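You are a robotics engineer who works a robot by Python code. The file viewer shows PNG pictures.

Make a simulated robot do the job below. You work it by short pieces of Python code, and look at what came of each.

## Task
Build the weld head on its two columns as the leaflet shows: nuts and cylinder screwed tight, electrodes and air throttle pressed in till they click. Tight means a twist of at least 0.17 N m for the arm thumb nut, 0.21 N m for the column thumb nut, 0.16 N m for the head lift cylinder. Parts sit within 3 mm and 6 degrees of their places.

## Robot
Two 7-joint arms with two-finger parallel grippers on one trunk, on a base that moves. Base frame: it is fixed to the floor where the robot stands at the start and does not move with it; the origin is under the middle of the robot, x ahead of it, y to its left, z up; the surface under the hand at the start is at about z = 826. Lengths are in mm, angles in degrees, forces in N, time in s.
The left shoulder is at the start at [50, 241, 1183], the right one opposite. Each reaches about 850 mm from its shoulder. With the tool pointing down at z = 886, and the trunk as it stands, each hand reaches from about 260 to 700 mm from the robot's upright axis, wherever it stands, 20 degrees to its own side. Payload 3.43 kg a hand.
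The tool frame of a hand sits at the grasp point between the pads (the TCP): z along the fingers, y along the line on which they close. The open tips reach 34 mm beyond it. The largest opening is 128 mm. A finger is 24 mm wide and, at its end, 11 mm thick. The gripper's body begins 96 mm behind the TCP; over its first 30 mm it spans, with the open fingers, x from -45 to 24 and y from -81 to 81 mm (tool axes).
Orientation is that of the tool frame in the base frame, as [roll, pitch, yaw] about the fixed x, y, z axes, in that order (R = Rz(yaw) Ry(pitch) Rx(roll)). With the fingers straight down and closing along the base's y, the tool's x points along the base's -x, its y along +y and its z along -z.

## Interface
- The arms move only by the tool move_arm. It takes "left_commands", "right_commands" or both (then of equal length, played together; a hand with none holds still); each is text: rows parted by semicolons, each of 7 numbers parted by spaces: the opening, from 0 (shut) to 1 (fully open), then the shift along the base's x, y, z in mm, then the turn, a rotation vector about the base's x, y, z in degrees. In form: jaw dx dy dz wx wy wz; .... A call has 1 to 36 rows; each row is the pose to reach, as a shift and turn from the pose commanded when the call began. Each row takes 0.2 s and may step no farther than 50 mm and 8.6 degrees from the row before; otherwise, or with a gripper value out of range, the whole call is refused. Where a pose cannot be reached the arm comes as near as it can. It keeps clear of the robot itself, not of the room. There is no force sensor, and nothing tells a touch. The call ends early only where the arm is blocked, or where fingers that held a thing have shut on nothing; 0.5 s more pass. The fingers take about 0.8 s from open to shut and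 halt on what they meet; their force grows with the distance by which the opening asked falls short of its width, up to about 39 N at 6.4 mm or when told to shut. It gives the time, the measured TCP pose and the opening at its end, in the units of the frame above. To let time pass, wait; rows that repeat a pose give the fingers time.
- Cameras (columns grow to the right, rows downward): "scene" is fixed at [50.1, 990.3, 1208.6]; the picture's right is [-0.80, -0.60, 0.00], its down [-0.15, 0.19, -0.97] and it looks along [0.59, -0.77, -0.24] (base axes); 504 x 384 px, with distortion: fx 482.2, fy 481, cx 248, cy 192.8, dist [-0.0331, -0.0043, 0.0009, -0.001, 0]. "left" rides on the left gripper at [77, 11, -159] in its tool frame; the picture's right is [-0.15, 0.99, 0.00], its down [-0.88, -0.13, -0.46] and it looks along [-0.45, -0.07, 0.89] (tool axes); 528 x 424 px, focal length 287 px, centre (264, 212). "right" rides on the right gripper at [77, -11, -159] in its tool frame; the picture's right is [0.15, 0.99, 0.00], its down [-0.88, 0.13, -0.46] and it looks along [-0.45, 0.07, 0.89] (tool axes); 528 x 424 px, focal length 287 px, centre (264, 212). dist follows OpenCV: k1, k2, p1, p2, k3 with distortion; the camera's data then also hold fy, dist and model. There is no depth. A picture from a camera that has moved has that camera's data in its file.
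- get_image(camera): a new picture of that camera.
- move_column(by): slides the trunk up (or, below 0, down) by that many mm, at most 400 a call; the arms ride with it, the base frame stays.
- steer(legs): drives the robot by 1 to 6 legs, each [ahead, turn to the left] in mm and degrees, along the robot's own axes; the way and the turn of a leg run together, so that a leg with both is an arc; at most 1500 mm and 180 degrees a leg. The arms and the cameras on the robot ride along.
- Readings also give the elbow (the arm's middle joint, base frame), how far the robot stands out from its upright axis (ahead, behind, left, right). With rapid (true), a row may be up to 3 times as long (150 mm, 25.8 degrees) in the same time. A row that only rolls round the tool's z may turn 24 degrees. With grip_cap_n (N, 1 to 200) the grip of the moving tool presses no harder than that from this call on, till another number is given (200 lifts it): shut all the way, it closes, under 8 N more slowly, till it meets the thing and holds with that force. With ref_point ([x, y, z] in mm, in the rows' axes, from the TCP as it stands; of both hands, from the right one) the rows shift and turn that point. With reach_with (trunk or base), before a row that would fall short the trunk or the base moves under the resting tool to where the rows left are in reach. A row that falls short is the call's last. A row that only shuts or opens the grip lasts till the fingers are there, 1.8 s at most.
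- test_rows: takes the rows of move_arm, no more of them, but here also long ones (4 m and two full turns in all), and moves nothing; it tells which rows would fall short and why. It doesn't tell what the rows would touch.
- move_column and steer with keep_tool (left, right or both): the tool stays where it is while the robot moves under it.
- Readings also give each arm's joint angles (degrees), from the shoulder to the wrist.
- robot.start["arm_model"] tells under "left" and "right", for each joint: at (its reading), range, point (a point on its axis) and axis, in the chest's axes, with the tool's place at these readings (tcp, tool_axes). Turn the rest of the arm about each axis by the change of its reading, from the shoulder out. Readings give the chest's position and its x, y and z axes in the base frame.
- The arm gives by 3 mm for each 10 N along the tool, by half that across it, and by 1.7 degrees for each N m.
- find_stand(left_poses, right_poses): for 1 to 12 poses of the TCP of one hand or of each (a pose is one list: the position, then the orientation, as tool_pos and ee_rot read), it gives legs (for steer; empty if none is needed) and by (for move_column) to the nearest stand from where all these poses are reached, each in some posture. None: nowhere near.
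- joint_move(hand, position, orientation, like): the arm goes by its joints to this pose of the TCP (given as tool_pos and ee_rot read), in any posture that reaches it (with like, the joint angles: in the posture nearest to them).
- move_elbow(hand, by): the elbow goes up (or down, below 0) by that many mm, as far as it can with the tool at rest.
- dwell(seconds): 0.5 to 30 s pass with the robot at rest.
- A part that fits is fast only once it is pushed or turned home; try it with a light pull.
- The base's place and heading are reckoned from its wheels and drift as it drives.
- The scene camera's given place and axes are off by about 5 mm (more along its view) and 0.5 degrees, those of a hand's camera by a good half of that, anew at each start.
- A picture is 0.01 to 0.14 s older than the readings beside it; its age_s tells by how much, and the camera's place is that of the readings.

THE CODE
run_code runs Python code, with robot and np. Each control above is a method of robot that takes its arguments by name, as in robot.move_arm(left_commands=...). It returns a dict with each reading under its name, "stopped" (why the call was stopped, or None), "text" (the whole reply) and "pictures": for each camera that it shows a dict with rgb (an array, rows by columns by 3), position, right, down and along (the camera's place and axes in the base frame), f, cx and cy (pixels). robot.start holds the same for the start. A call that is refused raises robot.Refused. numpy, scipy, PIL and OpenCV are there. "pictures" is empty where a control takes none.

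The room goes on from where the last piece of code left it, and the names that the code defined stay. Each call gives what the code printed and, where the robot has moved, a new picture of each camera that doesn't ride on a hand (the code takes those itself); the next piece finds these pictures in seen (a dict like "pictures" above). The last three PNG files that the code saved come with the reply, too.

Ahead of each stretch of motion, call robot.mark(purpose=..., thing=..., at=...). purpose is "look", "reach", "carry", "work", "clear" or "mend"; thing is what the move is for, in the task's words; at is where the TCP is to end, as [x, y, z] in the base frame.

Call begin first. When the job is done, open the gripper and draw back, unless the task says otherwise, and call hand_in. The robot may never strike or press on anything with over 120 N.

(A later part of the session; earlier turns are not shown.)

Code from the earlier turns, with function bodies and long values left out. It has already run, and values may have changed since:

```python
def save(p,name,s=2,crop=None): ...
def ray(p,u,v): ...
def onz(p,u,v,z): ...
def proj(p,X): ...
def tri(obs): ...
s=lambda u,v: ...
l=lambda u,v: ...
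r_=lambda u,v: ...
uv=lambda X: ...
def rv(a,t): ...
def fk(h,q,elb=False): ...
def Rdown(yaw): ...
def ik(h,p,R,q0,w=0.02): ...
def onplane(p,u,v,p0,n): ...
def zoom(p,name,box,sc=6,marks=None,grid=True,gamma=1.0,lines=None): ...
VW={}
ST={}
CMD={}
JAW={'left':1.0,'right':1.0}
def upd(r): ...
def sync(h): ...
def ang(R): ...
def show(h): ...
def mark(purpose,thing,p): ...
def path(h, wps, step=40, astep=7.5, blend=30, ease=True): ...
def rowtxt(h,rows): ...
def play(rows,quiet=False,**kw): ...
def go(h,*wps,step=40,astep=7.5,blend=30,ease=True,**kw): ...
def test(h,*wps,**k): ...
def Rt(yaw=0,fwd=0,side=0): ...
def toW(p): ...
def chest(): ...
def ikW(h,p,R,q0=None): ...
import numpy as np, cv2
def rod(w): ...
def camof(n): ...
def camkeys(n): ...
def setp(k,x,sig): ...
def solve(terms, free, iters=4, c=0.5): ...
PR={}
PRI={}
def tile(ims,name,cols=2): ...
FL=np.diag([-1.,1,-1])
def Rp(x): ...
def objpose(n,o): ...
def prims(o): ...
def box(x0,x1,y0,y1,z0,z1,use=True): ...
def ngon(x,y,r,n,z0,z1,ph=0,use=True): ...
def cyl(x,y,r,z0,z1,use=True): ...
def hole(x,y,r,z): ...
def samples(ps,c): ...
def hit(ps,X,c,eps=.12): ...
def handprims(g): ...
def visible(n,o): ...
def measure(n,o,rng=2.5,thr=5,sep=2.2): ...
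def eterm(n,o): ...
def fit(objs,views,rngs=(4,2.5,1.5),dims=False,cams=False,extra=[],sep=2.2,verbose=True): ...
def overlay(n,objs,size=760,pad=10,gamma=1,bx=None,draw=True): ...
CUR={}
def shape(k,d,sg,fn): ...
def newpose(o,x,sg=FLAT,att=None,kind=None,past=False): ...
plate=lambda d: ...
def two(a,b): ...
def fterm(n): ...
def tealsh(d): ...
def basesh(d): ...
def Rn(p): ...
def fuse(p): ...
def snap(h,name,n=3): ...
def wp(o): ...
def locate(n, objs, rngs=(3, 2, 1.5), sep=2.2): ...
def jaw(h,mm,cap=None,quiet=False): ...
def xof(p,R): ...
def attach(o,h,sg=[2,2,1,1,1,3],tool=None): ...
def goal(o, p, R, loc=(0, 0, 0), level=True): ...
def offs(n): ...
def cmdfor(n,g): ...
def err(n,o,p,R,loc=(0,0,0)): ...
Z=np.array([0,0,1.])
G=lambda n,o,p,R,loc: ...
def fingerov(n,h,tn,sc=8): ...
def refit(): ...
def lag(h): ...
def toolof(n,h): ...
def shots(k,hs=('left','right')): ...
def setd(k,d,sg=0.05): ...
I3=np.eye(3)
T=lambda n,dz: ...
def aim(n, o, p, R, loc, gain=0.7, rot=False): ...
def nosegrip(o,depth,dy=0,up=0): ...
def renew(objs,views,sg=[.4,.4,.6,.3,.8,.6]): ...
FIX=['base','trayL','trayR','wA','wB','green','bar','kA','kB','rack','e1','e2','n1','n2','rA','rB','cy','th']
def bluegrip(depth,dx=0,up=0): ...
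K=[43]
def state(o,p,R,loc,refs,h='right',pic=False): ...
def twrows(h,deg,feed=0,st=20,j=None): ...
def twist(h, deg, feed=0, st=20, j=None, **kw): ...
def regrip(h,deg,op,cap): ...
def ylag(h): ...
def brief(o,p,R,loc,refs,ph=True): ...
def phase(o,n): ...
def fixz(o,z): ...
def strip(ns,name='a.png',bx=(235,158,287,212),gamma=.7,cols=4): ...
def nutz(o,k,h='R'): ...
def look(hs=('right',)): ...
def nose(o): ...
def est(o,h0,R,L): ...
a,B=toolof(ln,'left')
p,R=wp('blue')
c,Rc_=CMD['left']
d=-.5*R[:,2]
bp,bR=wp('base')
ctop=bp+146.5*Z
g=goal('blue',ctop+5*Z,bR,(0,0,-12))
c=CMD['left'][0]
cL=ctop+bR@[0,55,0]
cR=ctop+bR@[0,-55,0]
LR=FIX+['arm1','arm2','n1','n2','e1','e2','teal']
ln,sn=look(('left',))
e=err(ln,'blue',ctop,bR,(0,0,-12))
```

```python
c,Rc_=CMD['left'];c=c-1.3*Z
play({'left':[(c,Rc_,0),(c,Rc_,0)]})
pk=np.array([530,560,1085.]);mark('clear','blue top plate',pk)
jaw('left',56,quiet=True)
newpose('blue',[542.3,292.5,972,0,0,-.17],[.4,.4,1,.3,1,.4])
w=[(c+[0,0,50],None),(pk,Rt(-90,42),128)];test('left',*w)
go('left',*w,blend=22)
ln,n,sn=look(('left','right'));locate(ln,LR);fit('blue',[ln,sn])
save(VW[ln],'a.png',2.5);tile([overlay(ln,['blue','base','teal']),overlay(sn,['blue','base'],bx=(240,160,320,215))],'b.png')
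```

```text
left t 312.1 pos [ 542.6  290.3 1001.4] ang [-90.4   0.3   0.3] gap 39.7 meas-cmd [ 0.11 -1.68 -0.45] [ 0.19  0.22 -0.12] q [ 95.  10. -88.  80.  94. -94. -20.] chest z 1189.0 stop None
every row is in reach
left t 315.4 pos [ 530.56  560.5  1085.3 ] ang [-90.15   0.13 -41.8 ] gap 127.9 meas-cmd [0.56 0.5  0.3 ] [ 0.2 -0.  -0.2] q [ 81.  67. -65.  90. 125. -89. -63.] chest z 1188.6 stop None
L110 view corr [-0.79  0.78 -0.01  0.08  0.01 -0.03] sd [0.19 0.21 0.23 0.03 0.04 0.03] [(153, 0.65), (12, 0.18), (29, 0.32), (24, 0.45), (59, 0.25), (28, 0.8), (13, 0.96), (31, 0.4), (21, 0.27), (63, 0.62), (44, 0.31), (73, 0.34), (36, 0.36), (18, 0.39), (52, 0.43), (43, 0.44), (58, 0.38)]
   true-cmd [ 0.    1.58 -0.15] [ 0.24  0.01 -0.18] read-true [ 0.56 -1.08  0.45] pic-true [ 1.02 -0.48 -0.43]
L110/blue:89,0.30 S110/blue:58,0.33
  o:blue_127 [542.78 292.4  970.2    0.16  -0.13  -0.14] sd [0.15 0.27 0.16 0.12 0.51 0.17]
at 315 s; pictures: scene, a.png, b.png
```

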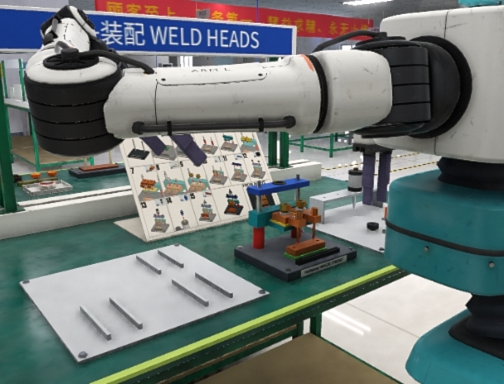

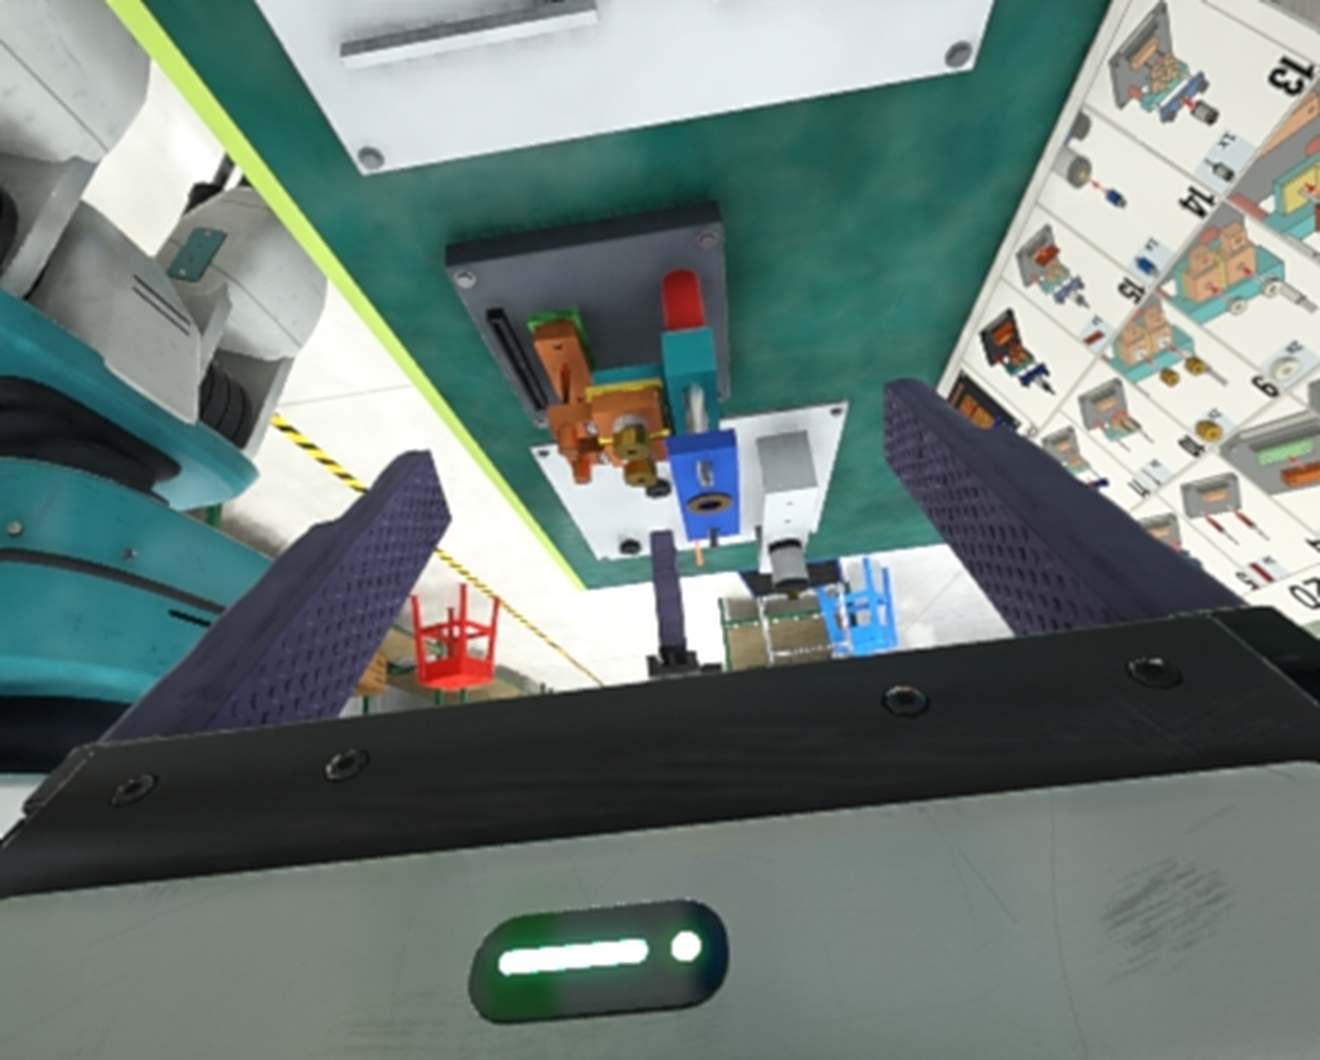

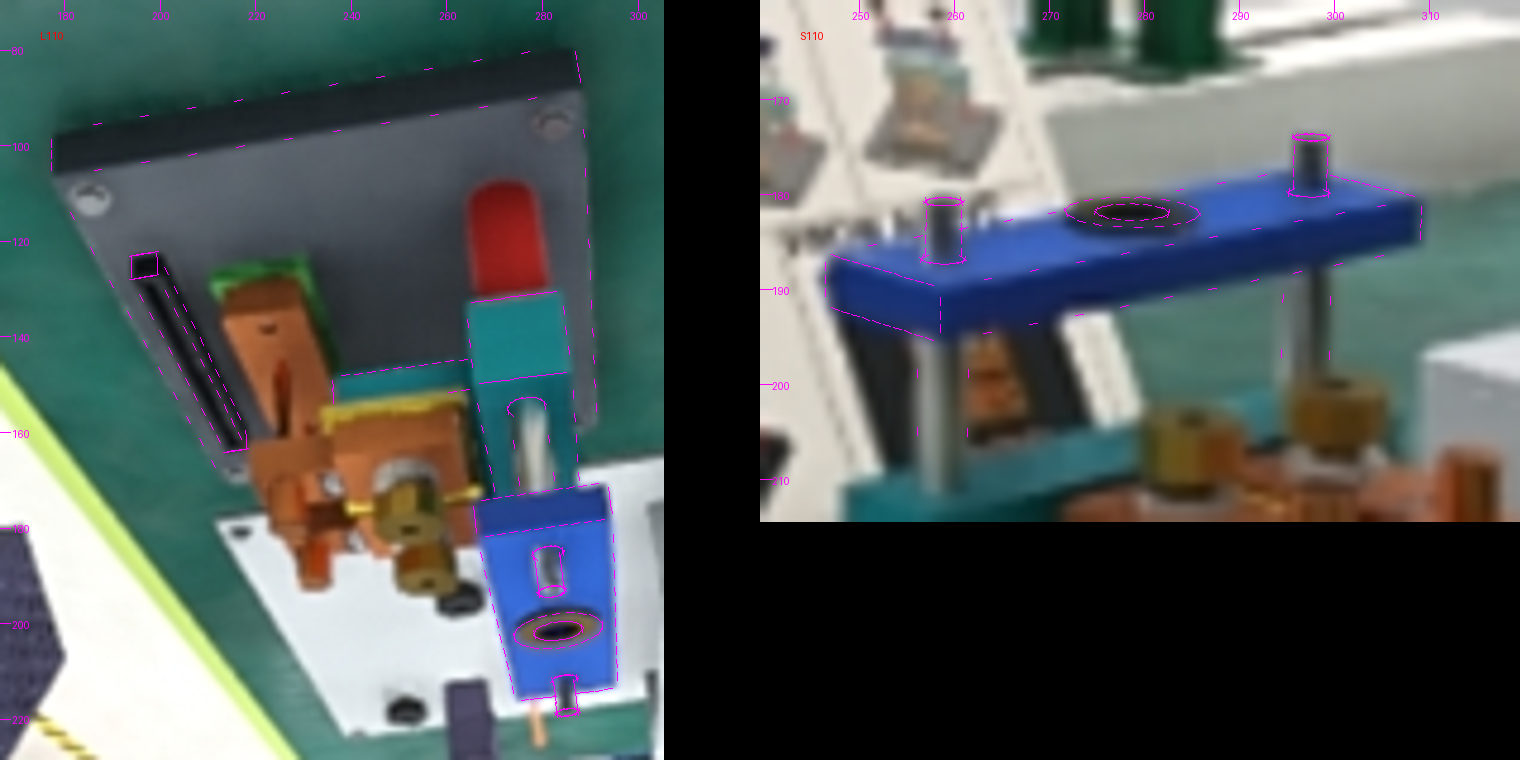

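```python
locate(n,FIX);fit(['kA'],[n,'R11','R3','R39','R34'],(1.5,1.5));ka=wp('kA')[0];pa=PR[CUR['kA'][0]][5]
g=(ka+[0,0,25.0],Rt(pa))
mark('reach','first column thumb nut',g[0])
go('right',cmdfor(n,g),step=22)
jaw('right',0,18)
attach('kA','right',[1.5,.3,.4,1,1,3],tool=(g[0],g[1]@FL));FIX.remove('kA')
cL=np.array([542.5,347.6,984.]);cR=np.array([542.2,237.6,984.])
g=goal('kA',cL+6*Z,rod([0,0,51]),(0,0,-16));c=CMD['right'][0]
mark('carry','first column thumb nut',[*cL[:2],1016])
go('right',(c+[0,0,70],None),([505,150,1060],Rt(30)),([*g[0][:2],1060],g[1]),g,blend=30)
ASM=['teal','arm1','arm2','blue','n1','n2']
ln,n,sn=look(('left','right'));locate(n,FIX+ASM[:3]);locate(ln,LR[:-1]);fit('blue',[n,ln,sn,'L110','S110'],(1.5,1.5));fit('kA',[n,sn,ln]);e=err(n,'kA',cL,rod([0,0,51]),(0,0,-16))
tile([overlay(n,['kA','blue','base'],pad=12,gamma=.7,bx=(150,10,330,230)),overlay(sn,['kA','blue'],pad=6,gamma=.8),overlay(ln,['kA','blue'],pad=6,gamma=.8)],'a.png')
```

```text
R110 view corr [-0.16 -0.34  0.18  0.01 -0.03  0.03] sd [0.1  0.12 0.07 0.03 0.05 0.02] [(31, 0.48), (15, 0.05), (19, 0.22), (6, 0.12), (48, 0.16), (61, 0.11), (24, 0.57)]
   true-cmd [-0.85  0.94 -0.47] [-0.04 -0.2   0.14] read-true [ 1.2  -0.05 -1.13] pic-true [-0.88  0.73  0.77]
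R110/kA:48,0.14 R11/kA:42,0.17 R3/kA:36,0.14 R39/kA:49,0.11
  o:kA_24 [490.64  26.97 840.24   0.     0.    -1.33] sd [0.05 0.05 0.2  0.   0.   1.08]
right t 316.9 pos [491.82  25.35 865.9 ] ang [-1.3 -0.1 -0.1] gap 41.4 meas-cmd [ 0.34 -0.69  0.19] [-0.14 -0.3   0.17] q [  94.   54. -111.  109.  -94.   72. -124.] chest z 1188.6 stop None
right t 318.3 pos [491.72  25.32 865.9 ] ang [-1.3 -0.1 -0.1] gap 29.0 meas-cmd [ 0.24 -0.71  0.19] [-0.14 -0.3   0.17] q [  94.   54. -111.  109.  -94.   72. -124.] chest z 1188.6 stop None
kA in hand [  0.   0. -25.   0.   0.   0.]
right t 321.6 pos [ 542.09  346.57 1030.9 ] ang [51.1  -0.3  -0.11] gap 29.0 meas-cmd [-0.41 -1.03 -0.1 ] [-0.11 -0.3   0.1 ] q [ 104.   -2.  -95.   68.  -75.   90. -162.] chest z 1188.6 stop None
R111 view corr [-0.04  0.3  -0.33  0.07  0.03 -0.01] sd [0.12 0.11 0.21 0.04 0.04 0.03] [(68, 0.35), (16, 0.18), (14, 0.28), (20, 0.42), (3, 0.72), (3, 1.35), (28, 0.55), (81, 0.39), (63, 0.32)]
   true-cmd [-0.2  -0.06 -0.16] [-0.1  -0.27  0.09] read-true [-0.21 -0.97  0.06] pic-true [0.28 0.37 0.6 ]
L111 view corr [-0.55  0.78 -0.22  0.05  0.06 -0.01] sd [0.2  0.22 0.23 0.03 0.04 0.03] [(130, 0.6), (12, 0.13), (26, 0.38), (24, 0.32), (59, 0.33), (18, 0.35), (14, 0.86), (21, 0.38), (21, 0.3), (38, 0.47), (42, 0.38), (76, 0.33), (36, 0.5), (19, 0.26), (50, 0.57), (41, 0.44)]
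   true-cmd [ 0.22  1.48 -0.27] [ 0.17 -0.01 -0.19] read-true [ 0.36 -1.09  0.67] pic-true [ 0.74 -0.48 -0.24]
R111/blue:59,0.26 L111/blue:39,0.30 S111/blue:58,0.31 L110/blue:88,0.33 S110/blue:58,0.30
  o:blue_127 [542.91 292.18 970.14   0.06  -0.19  -0.07] sd [0.06 0.07 0.11 0.09 0.37 0.09]
R111/kA:46,0.17 S111/kA:8,0.52 L111/kA:22,0.22
  o:kA_128 [ -1.2    0.02 -25.17   0.03  -0.16  -0.24] sd [0.09 0.09 0.16 0.76 0.61 1.68]
   kA minus target [-0.75 -1.01  5.67] [ 0.04 -0.35 -0.14]
at 322 s; pictures: scene, a.png
```

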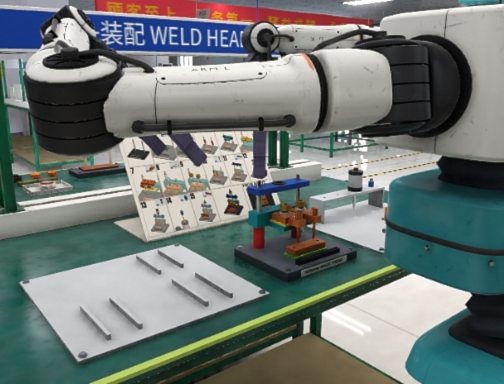

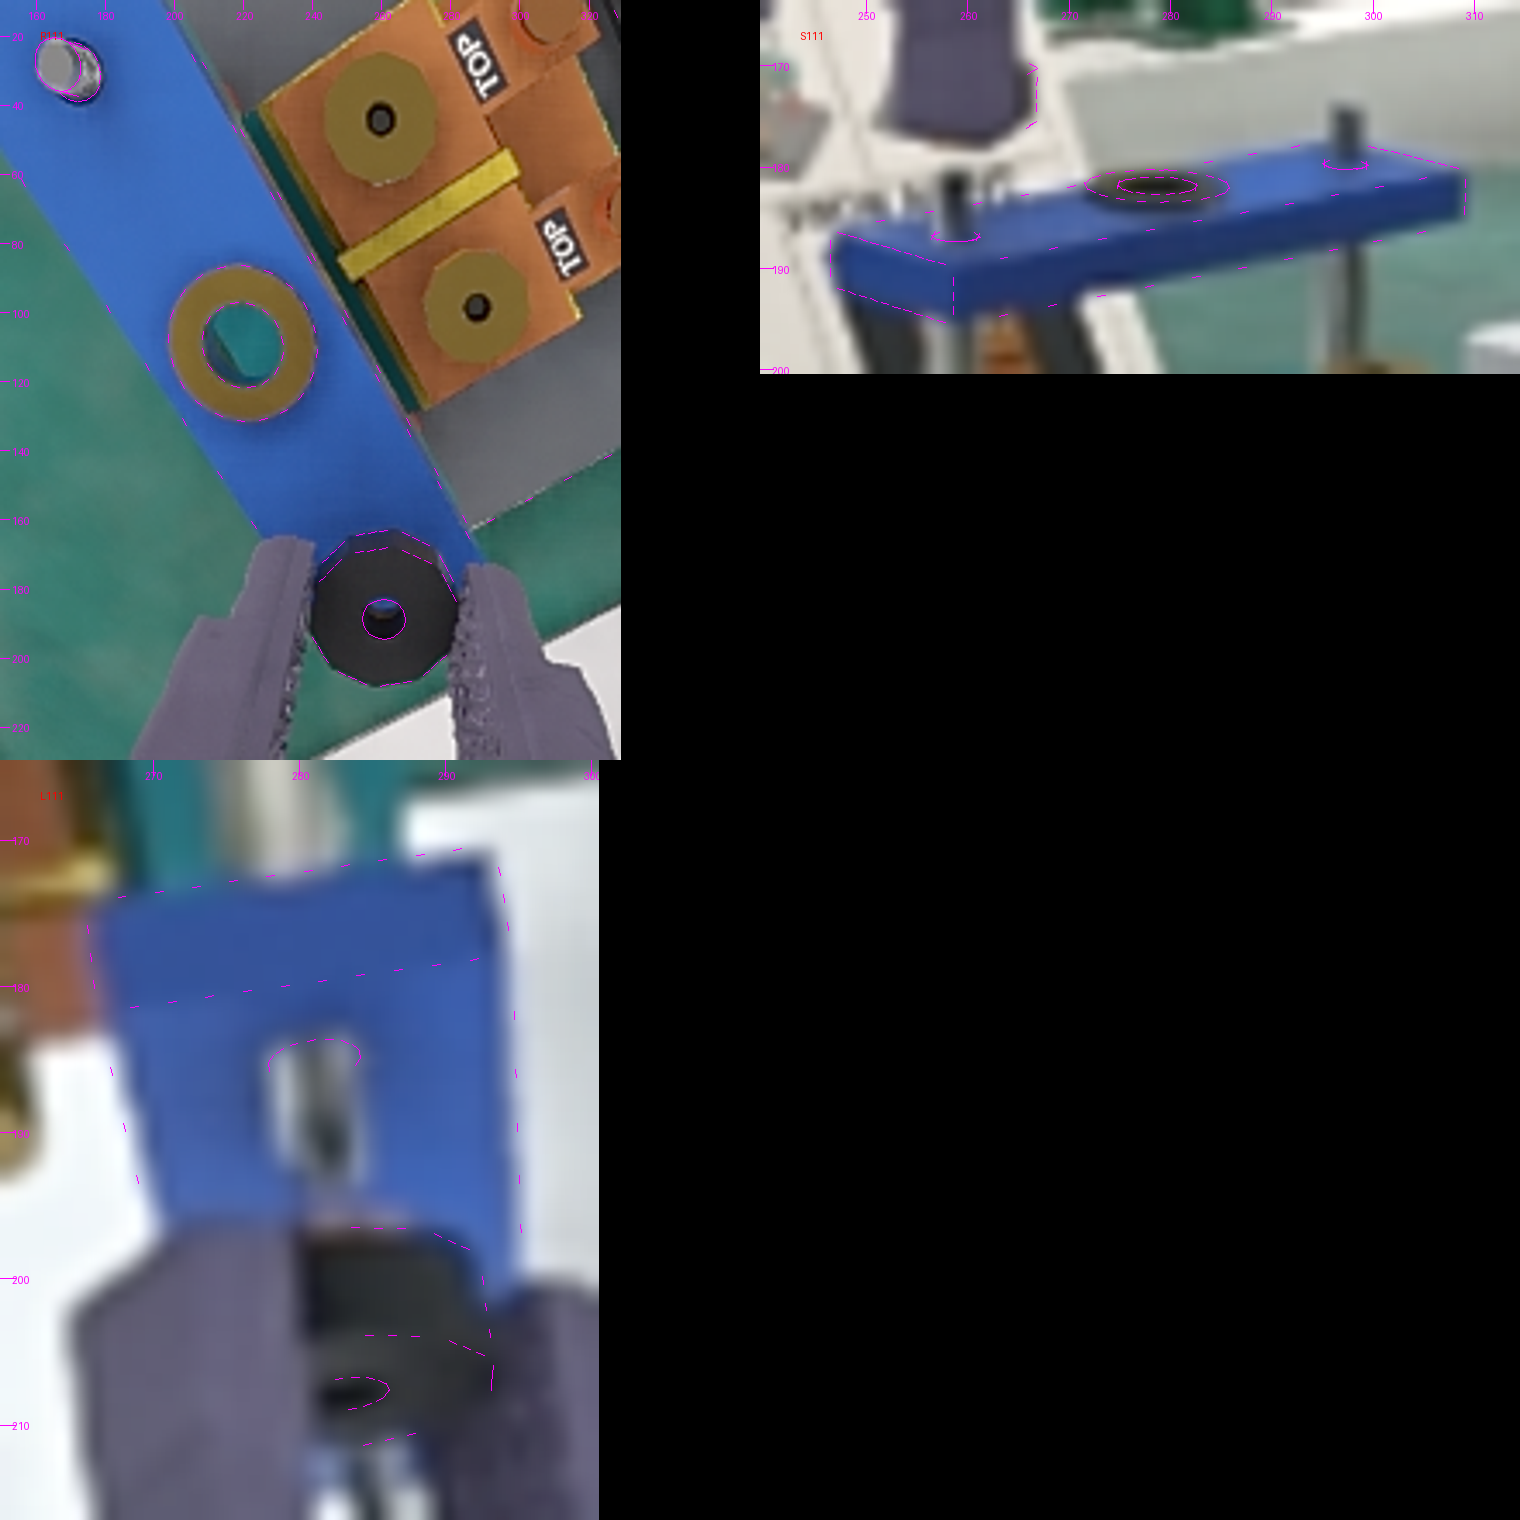

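```python
RF=FIX+['teal','arm1','arm2','blue']
fixz('kA',-25.2)
def seat(o,tgt,n,L=16,first=3,step=3.5,maxd=13):
    go('right',aim(n,o,tgt+2*Z,I3,(0,0,-L),.8),aim(n,o,tgt-first*Z,I3,(0,0,-L),.8),step=4,blend=.5,quiet=True)
    l0=offs(n)[0][2]
    while True:
        n,e,a0,y0=brief(o,tgt,I3,(0,0,-L),RF)
        if offs(n)[0][2]-l0>1.0 or e[2]<-maxd: return n,e,offs(n)[0][2]-l0
        go('right',(CMD['right'][0]-step*Z-.4*e*[1,1,0],None),step=4,quiet=True)
n,e,pre=seat('kA',cL,n,first=5,step=3);print(pre)
```

```text
R112 err [ 0.49 -0.16 -4.83] phase -0.3 lag z 0.01 yaw 0.09 (read 0.10) gap 29.0 q7 -162.1 in hand [ -1.18   0.   -25.2    0.     0.  ]
R113 err [-0.01  0.12 -7.96] phase 0.3 lag z -0.13 yaw 0.05 (read 0.10) gap 29.0 q7 -161.9 in hand [ -1.16   0.01 -25.2    0.     0.  ]
R114 err [ 0.3  -0.2  -9.17] phase -0.5 lag z 1.66 yaw 0.06 (read 0.10) gap 29.0 q7 -162.0 in hand [ -1.21  -0.04 -25.2    0.     0.  ]
1.8258224109142702
at 325 s; pictures: scene
```

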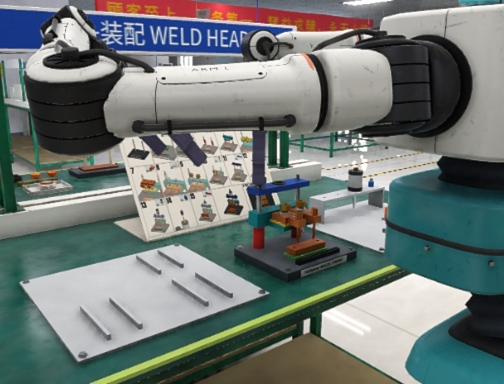

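```python
def twist_ecc(h,deg,feed,loc,st=23.5,**kw):
    p,R=CMD[h];n=int(np.ceil(abs(deg)/st));z=R[:,2];l=FL@np.array([loc[0],loc[1],0]);rows=[]
    for i in range(n):
        R1_=R@rod([0,0,deg*(i+1)/n]);rows.append((p+R@l-R1_@l+z*feed*(i+1)/n,R1_,JAW[h]))
    try: return play({h:rows},quiet=True,**kw)
    except robot.Refused as ex:
        print('refused',ex);return play({h:rows},rapid=True,quiet=True,**kw)
def back(h,deg,op,cap,shift=np.zeros(3)):
    jaw(h,op,quiet=True);rows=twrows(h,-deg,0,23.5);rows=[(p+np.array(shift)*(i+1)/len(rows),R,j) for i,(p,R,j) in enumerate(rows)]
    play({h:rows},quiet=True);jaw(h,0,cap,quiet=True)
mark('work','first column thumb nut',CMD['right'][0]-3*Z)
loc=PR[CUR['kA'][0]][:2].copy();ns=[]
r=twist_ecc('right',324,.6,loc)
n,e,a,yl=brief('kA',cL,I3,(0,0,-16),RF);ns.append(n)
assert e[2]<-9.7 and not r['stopped']
sh=CMD['right'][1]@FL@[loc[0],loc[1],0]+[0,0,.8]
for i in range(3):
    back('right',324,37,18,sh if i==0 else np.zeros(3))
    n,e,a0,y0=brief('kA',cL,I3,(0,0,-16),RF);ns.append(n)
    r=twist('right',324,1.12,st=23.5,quiet=True)
    n,e,a,yl=brief('kA',cL,I3,(0,0,-16),RF);ns.append(n);print(nutz('kA',K[0]))
    if r['stopped'] or yl>.4: break
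strip(ns,gamma=.5,bx=(232,155,290,215))
```

```text
R115 err [  0.35  -0.09 -10.24] phase 0.6 lag z 1.20 yaw -0.03 (read 0.00) gap 29.0 q7 151.2 in hand [ -1.25   0.01 -25.2    0.     0.  ]
R116 err [  0.39   0.1  -10.76] phase -0.0 lag z -0.13 yaw 0.14 (read 0.00) gap 28.6 q7 -161.6 in hand [  0.15   0.03 -25.2    0.     0.  ]
R117 err [  0.3    0.33 -12.25] phase -1.2 lag z -0.49 yaw -0.06 (read -0.00) gap 28.6 q7 151.9 in hand [  0.18   0.   -25.2    0.     0.  ]
(117, np.float64(989.33), np.float64(0.39), np.float64(-23.62), 14)
R118 err [  0.33  -0.08 -11.76] phase -0.1 lag z 0.00 yaw -0.13 (read -0.10) gap 27.4 q7 -161.2 in hand [  0.61  -0.09 -25.2    0.     0.  ]
R119 err [  0.28   0.01 -12.57] phase -0.6 lag z 0.31 yaw -0.04 (read -0.10) gap 27.5 q7 152.5 in hand [  0.54  -0.02 -25.2    0.     0.  ]
(119, np.float64(988.2), np.float64(0.39), np.float64(-24.43), 16)
R120 err [  0.1   -0.11 -12.51] phase -3.7 lag z 0.36 yaw 0.16 (read 0.10) gap 28.1 q7 -161.7 in hand [ -0.17   0.03 -25.2    0.     0.  ]
R121 err [  0.22  -0.09 -13.52] phase 3.4 lag z 0.47 yaw -0.05 (read 0.00) gap 27.2 q7 153.1 in hand [  0.73   0.02 -25.2    0.     0.  ]
(121, np.float64(987.25), np.float64(0.49), np.float64(-24.43), 10)
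at 354 s; pictures: scene, a.png
```

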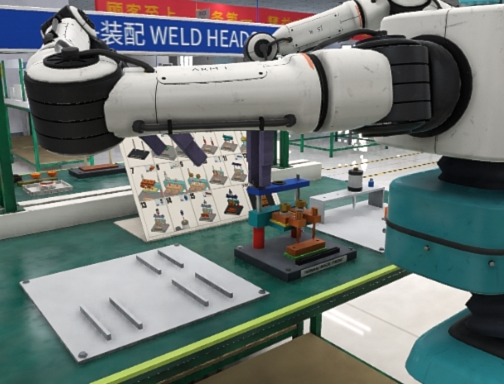

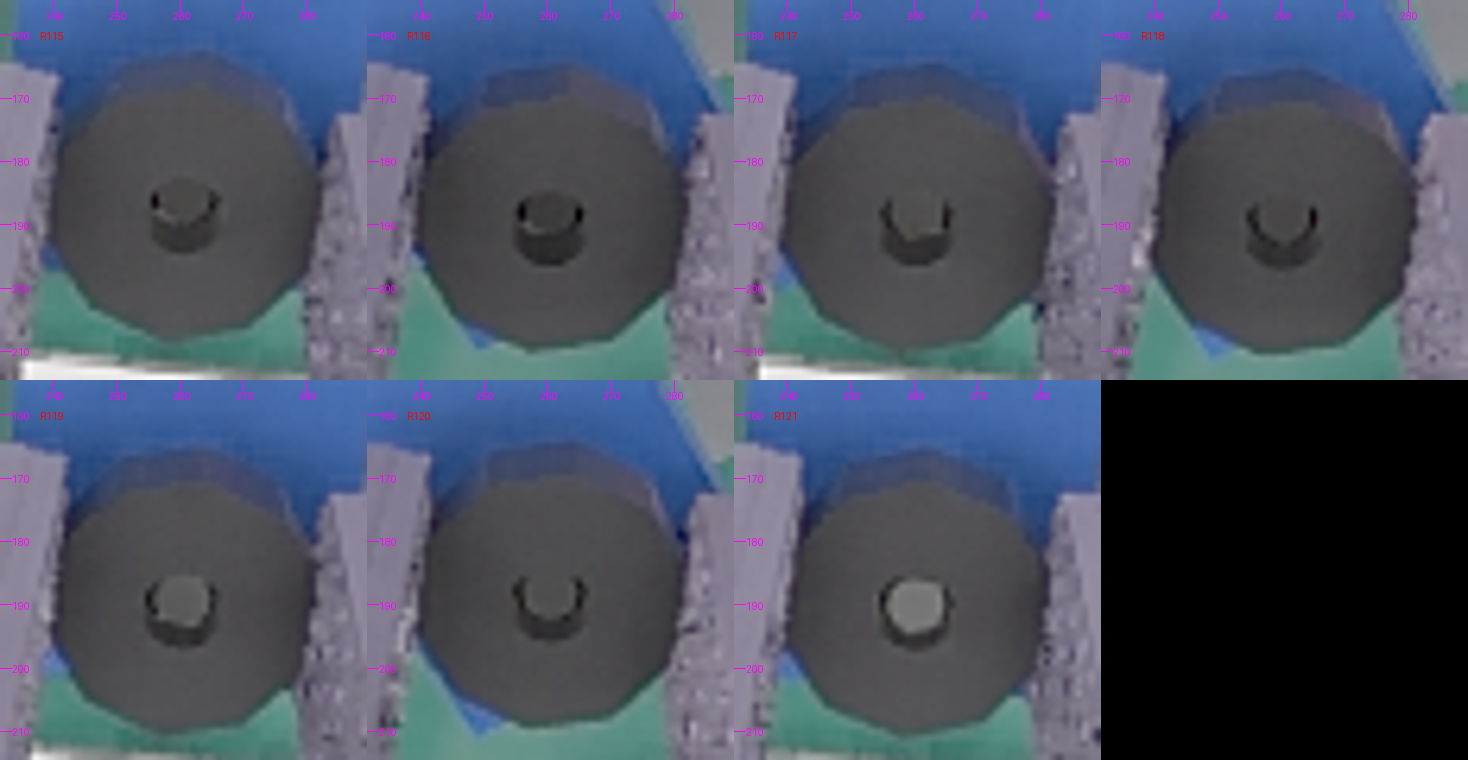

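```python
def home(o,tgt,L,first,pitch,goal_lag=.7,ph=True):
    ns=[];st=first;ap=None
    while True:
        if ST['rightq'][6]+st>166: print('end of stroke');break
        r=twist('right',st,pitch*st/360 if st>20 else 0,st=22 if st>40 else 10,quiet=True)
        n,e,a,yl=brief(o,tgt,I3,(0,0,-L),RF,ph);ns.append(n);y=(yl+ylag('right'))/2
        if r['stopped'] or y>goal_lag: break
        if ph and ap is not None and st<=30 and y>.3 and .6*st<(a-ap)%36<st+5: print('slips');break
        ap=a;st=30 if y<.25 else 16
    return ns
back('right',324,37,25)
n,e,a0,y0=brief('kA',cL,I3,(0,0,-16),RF)
ns=[n]+home('kA',cL,16,120,1.25);n=ns[-1]
strip(ns[-8:],gamma=.5,bx=(232,155,290,215))
```

```text
R122 err [  0.48  -0.06 -13.88] phase 2.1 lag z 0.12 yaw 0.13 (read 0.10) gap 28.4 q7 -161.3 in hand [  0.35  -0.09 -25.2    0.     0.  ]
R123 err [  0.27  -0.24 -14.35] phase 2.5 lag z 0.06 yaw 0.04 (read 0.10) gap 28.4 q7 -43.0 in hand [  0.28  -0.01 -25.2    0.     0.  ]
R124 err [  0.09  -0.28 -14.47] phase 1.8 lag z 0.05 yaw 0.23 (read 0.20) gap 28.4 q7 -13.7 in hand [  0.3   -0.03 -25.2    0.     0.  ]
R125 err [ -0.12  -0.14 -14.43] phase 14.6 lag z 0.19 yaw 0.61 (read 0.60) gap 27.0 q7 15.5 in hand [  0.18   0.01 -25.2    0.     0.  ]
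R126 err [  0.05  -0.14 -14.65] phase 16.3 lag z -0.03 yaw 1.00 (read 0.90) gap 27.3 q7 30.6 in hand [  0.39   0.03 -25.2    0.     0.  ]
at 364 s; pictures: scene, a.png
```

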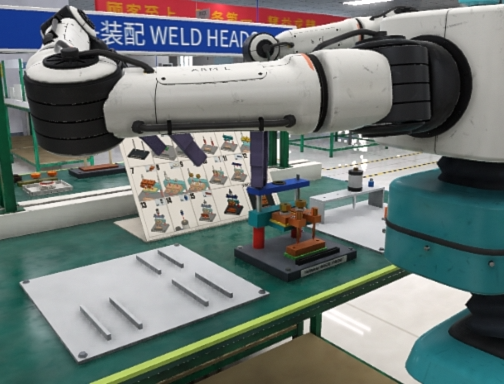

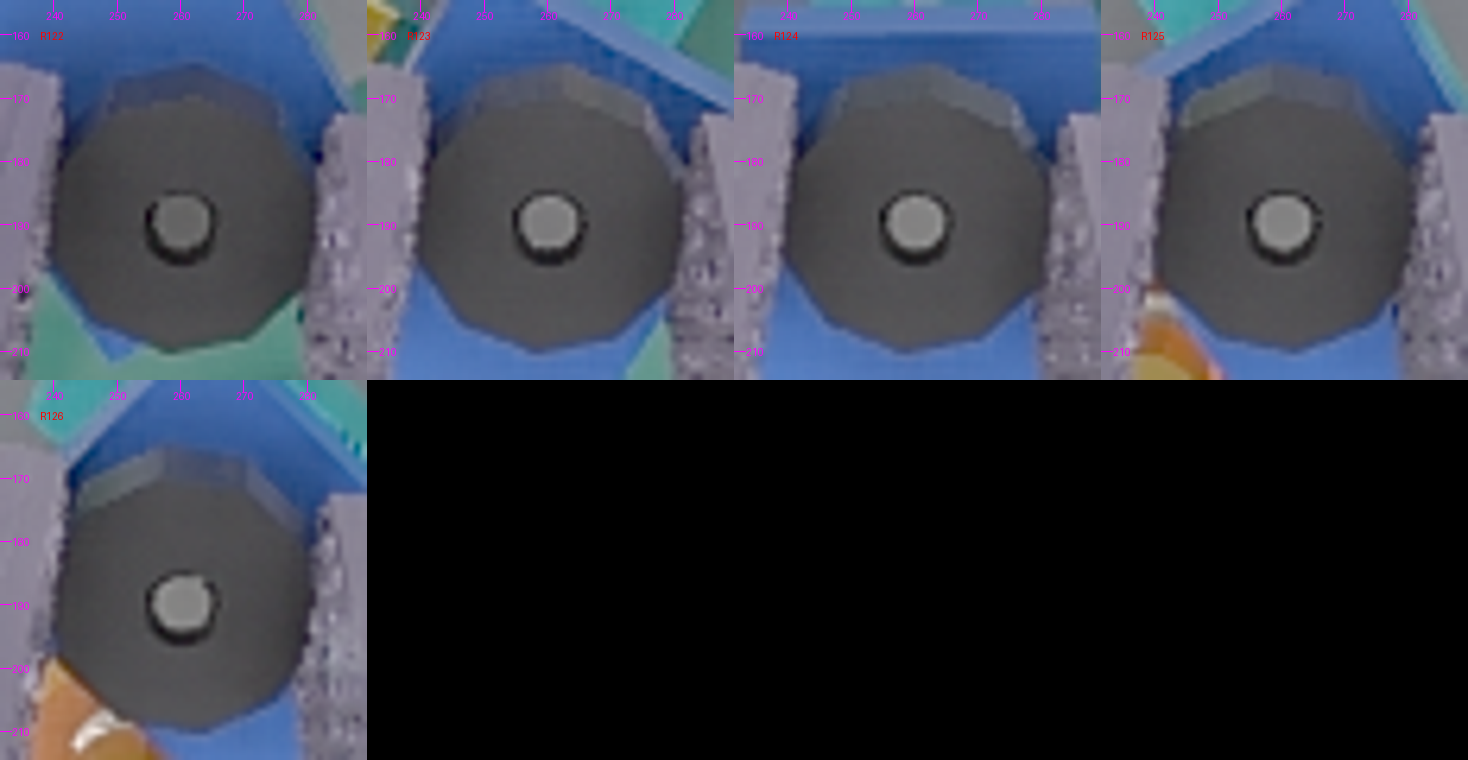

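```python
c=CMD['right'][0];a,B=objpose(n,'kA')
mark('clear','first column thumb nut',c+[0,0,40])
jaw('right',38,quiet=True);print('yaw lag after release',ylag('right'))
newpose('kA',[a[0],a[1],986.2,0,0,xof(a,B)[5]],[.5,.5,1,0,0,20])
kb_=wp('kB')[0];ph=PR[CUR['kB'][0]][5]-36
mark('reach','second column thumb nut',[*kb_[:2],865.5])
go('right',([c[0],c[1],1055],None),([485,160,1050],Rt(-90),42),([*kb_[:2],935],Rt(ph)),([*kb_[:2],882],None),blend=20,step=45,astep=7.8)
n,sn=look();locate(n,FIX)
g=(kb_+[0,0,25.0],Rt(ph))
t=cmdfor(n,g);go('right',(t[0]*[.5,.5,1]+g[0]*[.5,.5,0],CMD['right'][1]),step=10)
jaw('right',0,18)
attach('kB','right',[1.5,.3,.4,1,1,3],tool=(g[0],g[1]@FL));FIX.remove('kB')
k=CUR['kB'][0];PR[k][5]=PRI[k][0][5]=0
g=goal('kB',cR+6*Z,rod([0,0,47]),(0,0,-16));c=CMD['right'][0]
mark('carry','second column thumb nut',[*cR[:2],1016])
go('right',(c+[0,0,70],None),([515,150,1060],Rt(35)),([*g[0][:2],1060],g[1]),g,blend=30,step=45,astep=7.8)
RF=FIX+['teal','arm1','arm2','blue']
ln,n,sn=look(('left','right'));locate(n,RF[:-1]);locate(ln,RF[:-1]);renew(['blue'],[n,ln,sn]);fit(['blue','kA'],[n,ln,sn],(1.5,1.5));fit('kB',[n,sn,ln]);e=err(n,'kB',cR,rod([0,0,47]),(0,0,-16))
tile([overlay(n,['kB','kA','blue'],pad=12,gamma=.7),overlay(sn,['kB','kA','blue'],pad=6,gamma=.8)],'a.png')
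```

```text
yaw lag after release 0.10026154553999772
right t 369.2 pos [ 435.85 -143.24  882.4 ] ang [-42.6    0.35  -0.09] gap 41.2 meas-cmd [ 2.01 -0.44  0.4 ] [-0.08  0.35  0.35] q [  97.   84. -111.  111.  -94.   77. -110.] chest z 1189.2 stop None
R127 view corr [-0.02  0.49 -0.06  0.01 -0.   -0.01] sd [0.11 0.12 0.31 0.07 0.07 0.06] [(6, 0.22), (54, 0.14)]
   true-cmd [0.04 0.19 0.48] [-0.09  0.36  0.22] read-true [ 1.97 -0.64 -0.08] pic-true [-1.93 -0.35  0.19]
right t 370.3 pos [ 433.62 -143.4   865.8 ] ang [-42.7    0.35  -0.08] gap 41.2 meas-cmd [-0.2  -0.51  0.81] [-0.08  0.35  0.25] q [  95.   83. -112.  110.  -95.   74. -110.] chest z 1189.2 stop None
right t 371.9 pos [ 434.02 -142.98  865.9 ] ang [-42.7    0.35  -0.08] gap 28.7 meas-cmd [ 0.2  -0.09  0.91] [-0.08  0.35  0.25] q [  95.   83. -112.  110.  -95.   74. -110.] chest z 1189.2 stop None
kB in hand [  0.   0. -25.   0.   0.  36.]
right t 375.7 pos [ 542.6   236.38 1030.7 ] ang [46.9  -0.42  0.01] gap 28.7 meas-cmd [ 0.4  -1.22 -0.3 ] [ 0.01 -0.42 -0.1 ] q [ 106.   18.  -97.   86.  -76.   89. -160.] chest z 1187.8 stop None
R128 view corr [-0.49  0.75 -0.12 -0.05  0.03  0.05] sd [0.13 0.12 0.14 0.04 0.04 0.03] [(54, 0.43), (11, 0.18), (11, 0.2), (12, 0.6), (50, 0.36), (14, 0.06), (7, 0.18), (53, 0.3), (97, 0.26), (67, 0.14)]
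   true-cmd [-0.2  -0.08 -0.12] [-0.05 -0.33 -0.08] read-true [ 0.6  -1.14 -0.18] pic-true [ 0.38 -0.37  0.43]
L128 view corr [-0.62  0.55 -0.12  0.08  0.07 -0.07] sd [0.22 0.22 0.26 0.03 0.04 0.03] [(122, 0.61), (12, 0.2), (31, 0.24), (24, 0.46), (59, 0.32), (32, 0.44), (21, 0.32), (63, 0.69), (56, 0.4), (42, 0.48), (75, 0.27)]
   true-cmd [ 0.41  1.01 -0.28] [ 0.21  0.01 -0.15] read-true [ 0.44 -0.86  0.58] pic-true [ 0.79 -0.24 -0.34]
R128/blue:22,0.25 L128/blue:75,0.38 L128/kA:35,0.39 S128/blue:55,0.30 S128/kA:18,0.65
  o:blue_146 [543.12 292.29 970.11   0.25  -0.19  -0.01] sd [0.13 0.1  0.13 0.12 0.49 0.13]
  o:kA_144 [ 542.9   347.46  986.32    0.      0.   -124.98] sd [0.22 0.35 0.26 0.   0.   4.72]
R128/kB:45,0.15 S128/kB:7,0.25 L128/kB:13,0.26
  o:kB_145 [  0.23  -0.01 -24.78   0.02  -0.54  -0.52] sd [0.11 0.09 0.24 0.81 0.65 1.67]
   kB minus target [0.29 0.16 6.11] [ 0.36 -0.68 -0.6 ]
at 376 s; pictures: scene, a.png
```

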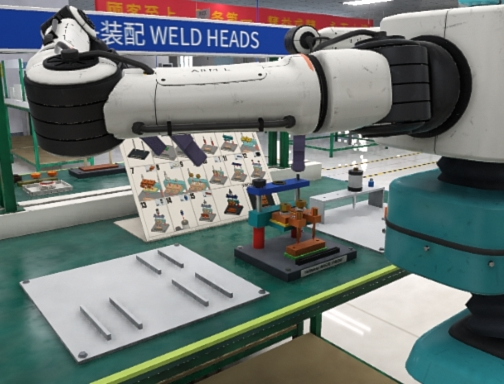

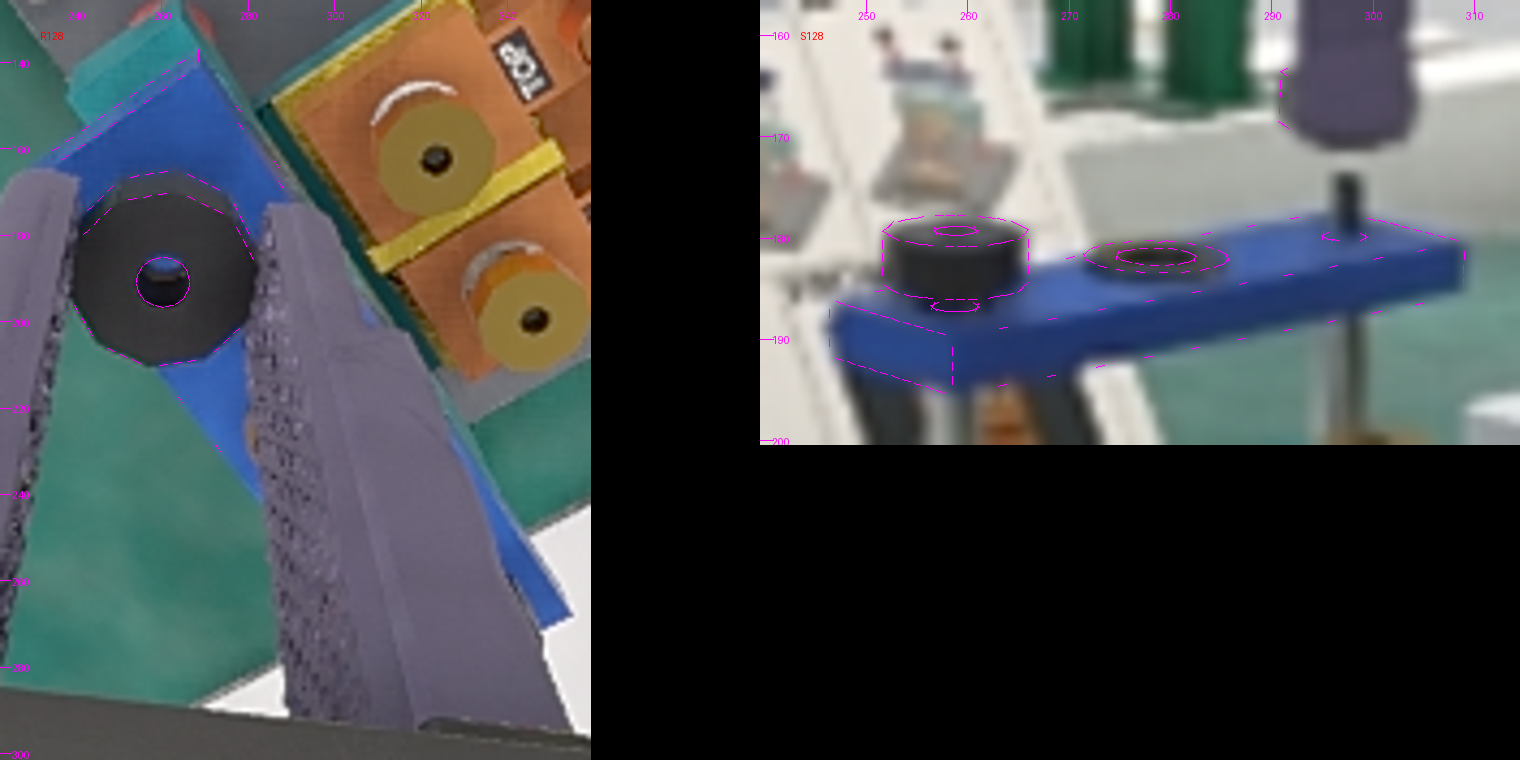

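```python
fixz('kB',-24.9)
n,e,pre=seat('kB',cR,n,first=5,step=5.8);print(pre)
assert -10.2<e[2]<-8
mark('work','second column thumb nut',CMD['right'][0]-3*Z)
ns=[]
r=twist('right',324,.6,st=23.5,quiet=True)
e0=e[2];n,e,a,yl=brief('kB',cR,I3,(0,0,-16),RF);ns.append(n)
assert e[2]<e0-.5 and not r['stopped']
for i in range(3):
    back('right',324,37,18,[0,0,.9] if i==0 else np.zeros(3))
    r=twist('right',324,1.12,st=23.5,quiet=True)
    n,e,a,yl=brief('kB',cR,I3,(0,0,-16),RF);ns.append(n);print(nutz('kB',K[0]))
    if r['stopped'] or yl>.4: break
strip(ns,gamma=.5,bx=(232,155,290,215))
```

```text
R129 err [ 0.2  0.6 -5.1] phase -1.4 lag z -0.22 yaw -0.13 (read -0.10) gap 28.7 q7 -159.6 in hand [  0.31   0.03 -24.9    0.     0.  ]
R130 err [ 0.29  0.01 -8.77] phase -1.2 lag z 1.91 yaw -0.08 (read -0.00) gap 28.7 q7 -159.8 in hand [  0.24   0.01 -24.9    0.     0.  ]
2.033145485575801
R131 err [  0.26   0.08 -10.27] phase -1.5 lag z 1.01 yaw -0.32 (read -0.40) gap 28.6 q7 151.3 in hand [  0.22   0.02 -24.9    0.     0.  ]
R132 err [  0.28   0.07 -11.3 ] phase -1.8 lag z 0.20 yaw -0.07 (read -0.10) gap 27.1 q7 152.6 in hand [  0.43   0.02 -24.9    0.     0.  ]
(132, np.float64(988.9), np.float64(0.32), np.float64(-24.7), 17)
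R133 err [  0.24   0.22 -12.68] phase -0.5 lag z -0.06 yaw -0.05 (read -0.10) gap 27.7 q7 153.2 in hand [ -0.04   0.04 -24.9    0.     0.  ]
(133, np.float64(988.12), np.float64(0.34), np.float64(-24.09), 17)
R134 err [  0.31   0.01 -13.43] phase -1.3 lag z 0.32 yaw -0.24 (read -0.20) gap 28.6 q7 153.5 in hand [  0.65   0.01 -24.9    0.     0.  ]
(134, np.float64(987.13), np.float64(0.38), np.float64(-24.34), 14)
at 407 s; pictures: scene, a.png
```

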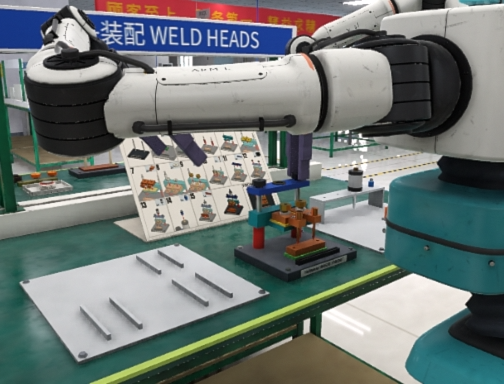

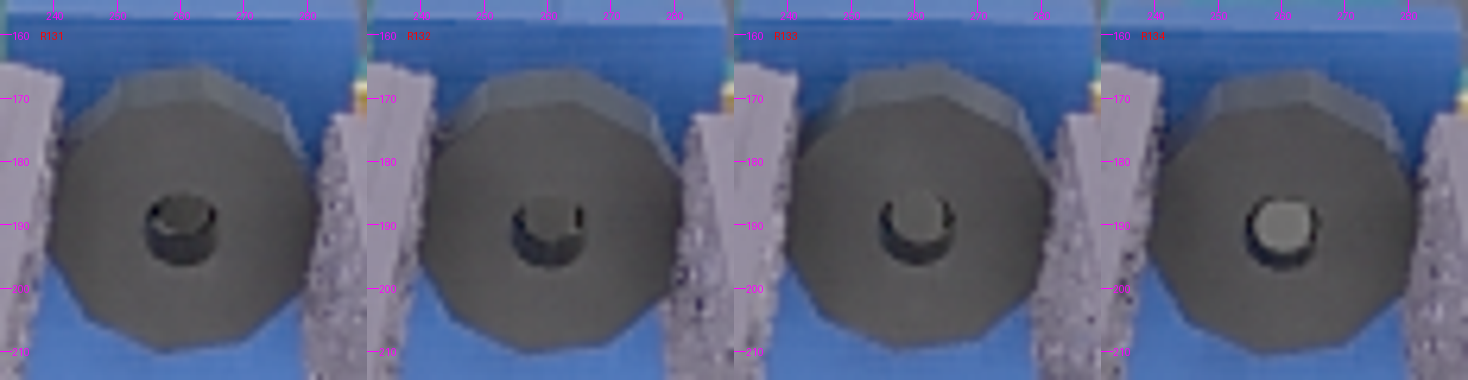

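```python
back('right',288,37,25)
ns=home('kB',cR,16,135,1.25);n=ns[-1]
strip(ns[-8:],gamma=.5,bx=(232,155,290,215))
print(PR[CUR['cy'][0]],PR['d:cyl'])
tile([zoom(VW['L29'],None,(0,82,45,115),16),zoom(VW['L24'],None,(0,80,45,125),16),zoom(VW['L29'],None,(38,15,105,60),11),zoom(VW['L24'],None,(5,15,72,60),11)],'b.png')
```

```text
R135 err [  0.1    0.04 -14.38] phase -1.7 lag z -0.17 yaw -0.09 (read 0.10) gap 28.6 q7 9.0 in hand [  0.47  -0.02 -24.9    0.     0.  ]
R136 err [  0.09   0.05 -14.13] phase -1.7 lag z 0.19 yaw 0.48 (read 0.40) gap 28.6 q7 37.8 in hand [  0.46  -0.04 -24.9    0.     0.  ]
R137 err [  0.06  -0.03 -14.31] phase 12.4 lag z 0.01 yaw 0.36 (read 0.40) gap 28.9 q7 52.7 in hand [  0.26   0.08 -24.9    0.     0.  ]
slips
[620.96 -57.64 951.15   0.     0.     0.  ] [19.62  9.28  8.71 54.52  2.96  7.5 ]
at 416 s; pictures: scene, a.png, b.png
```

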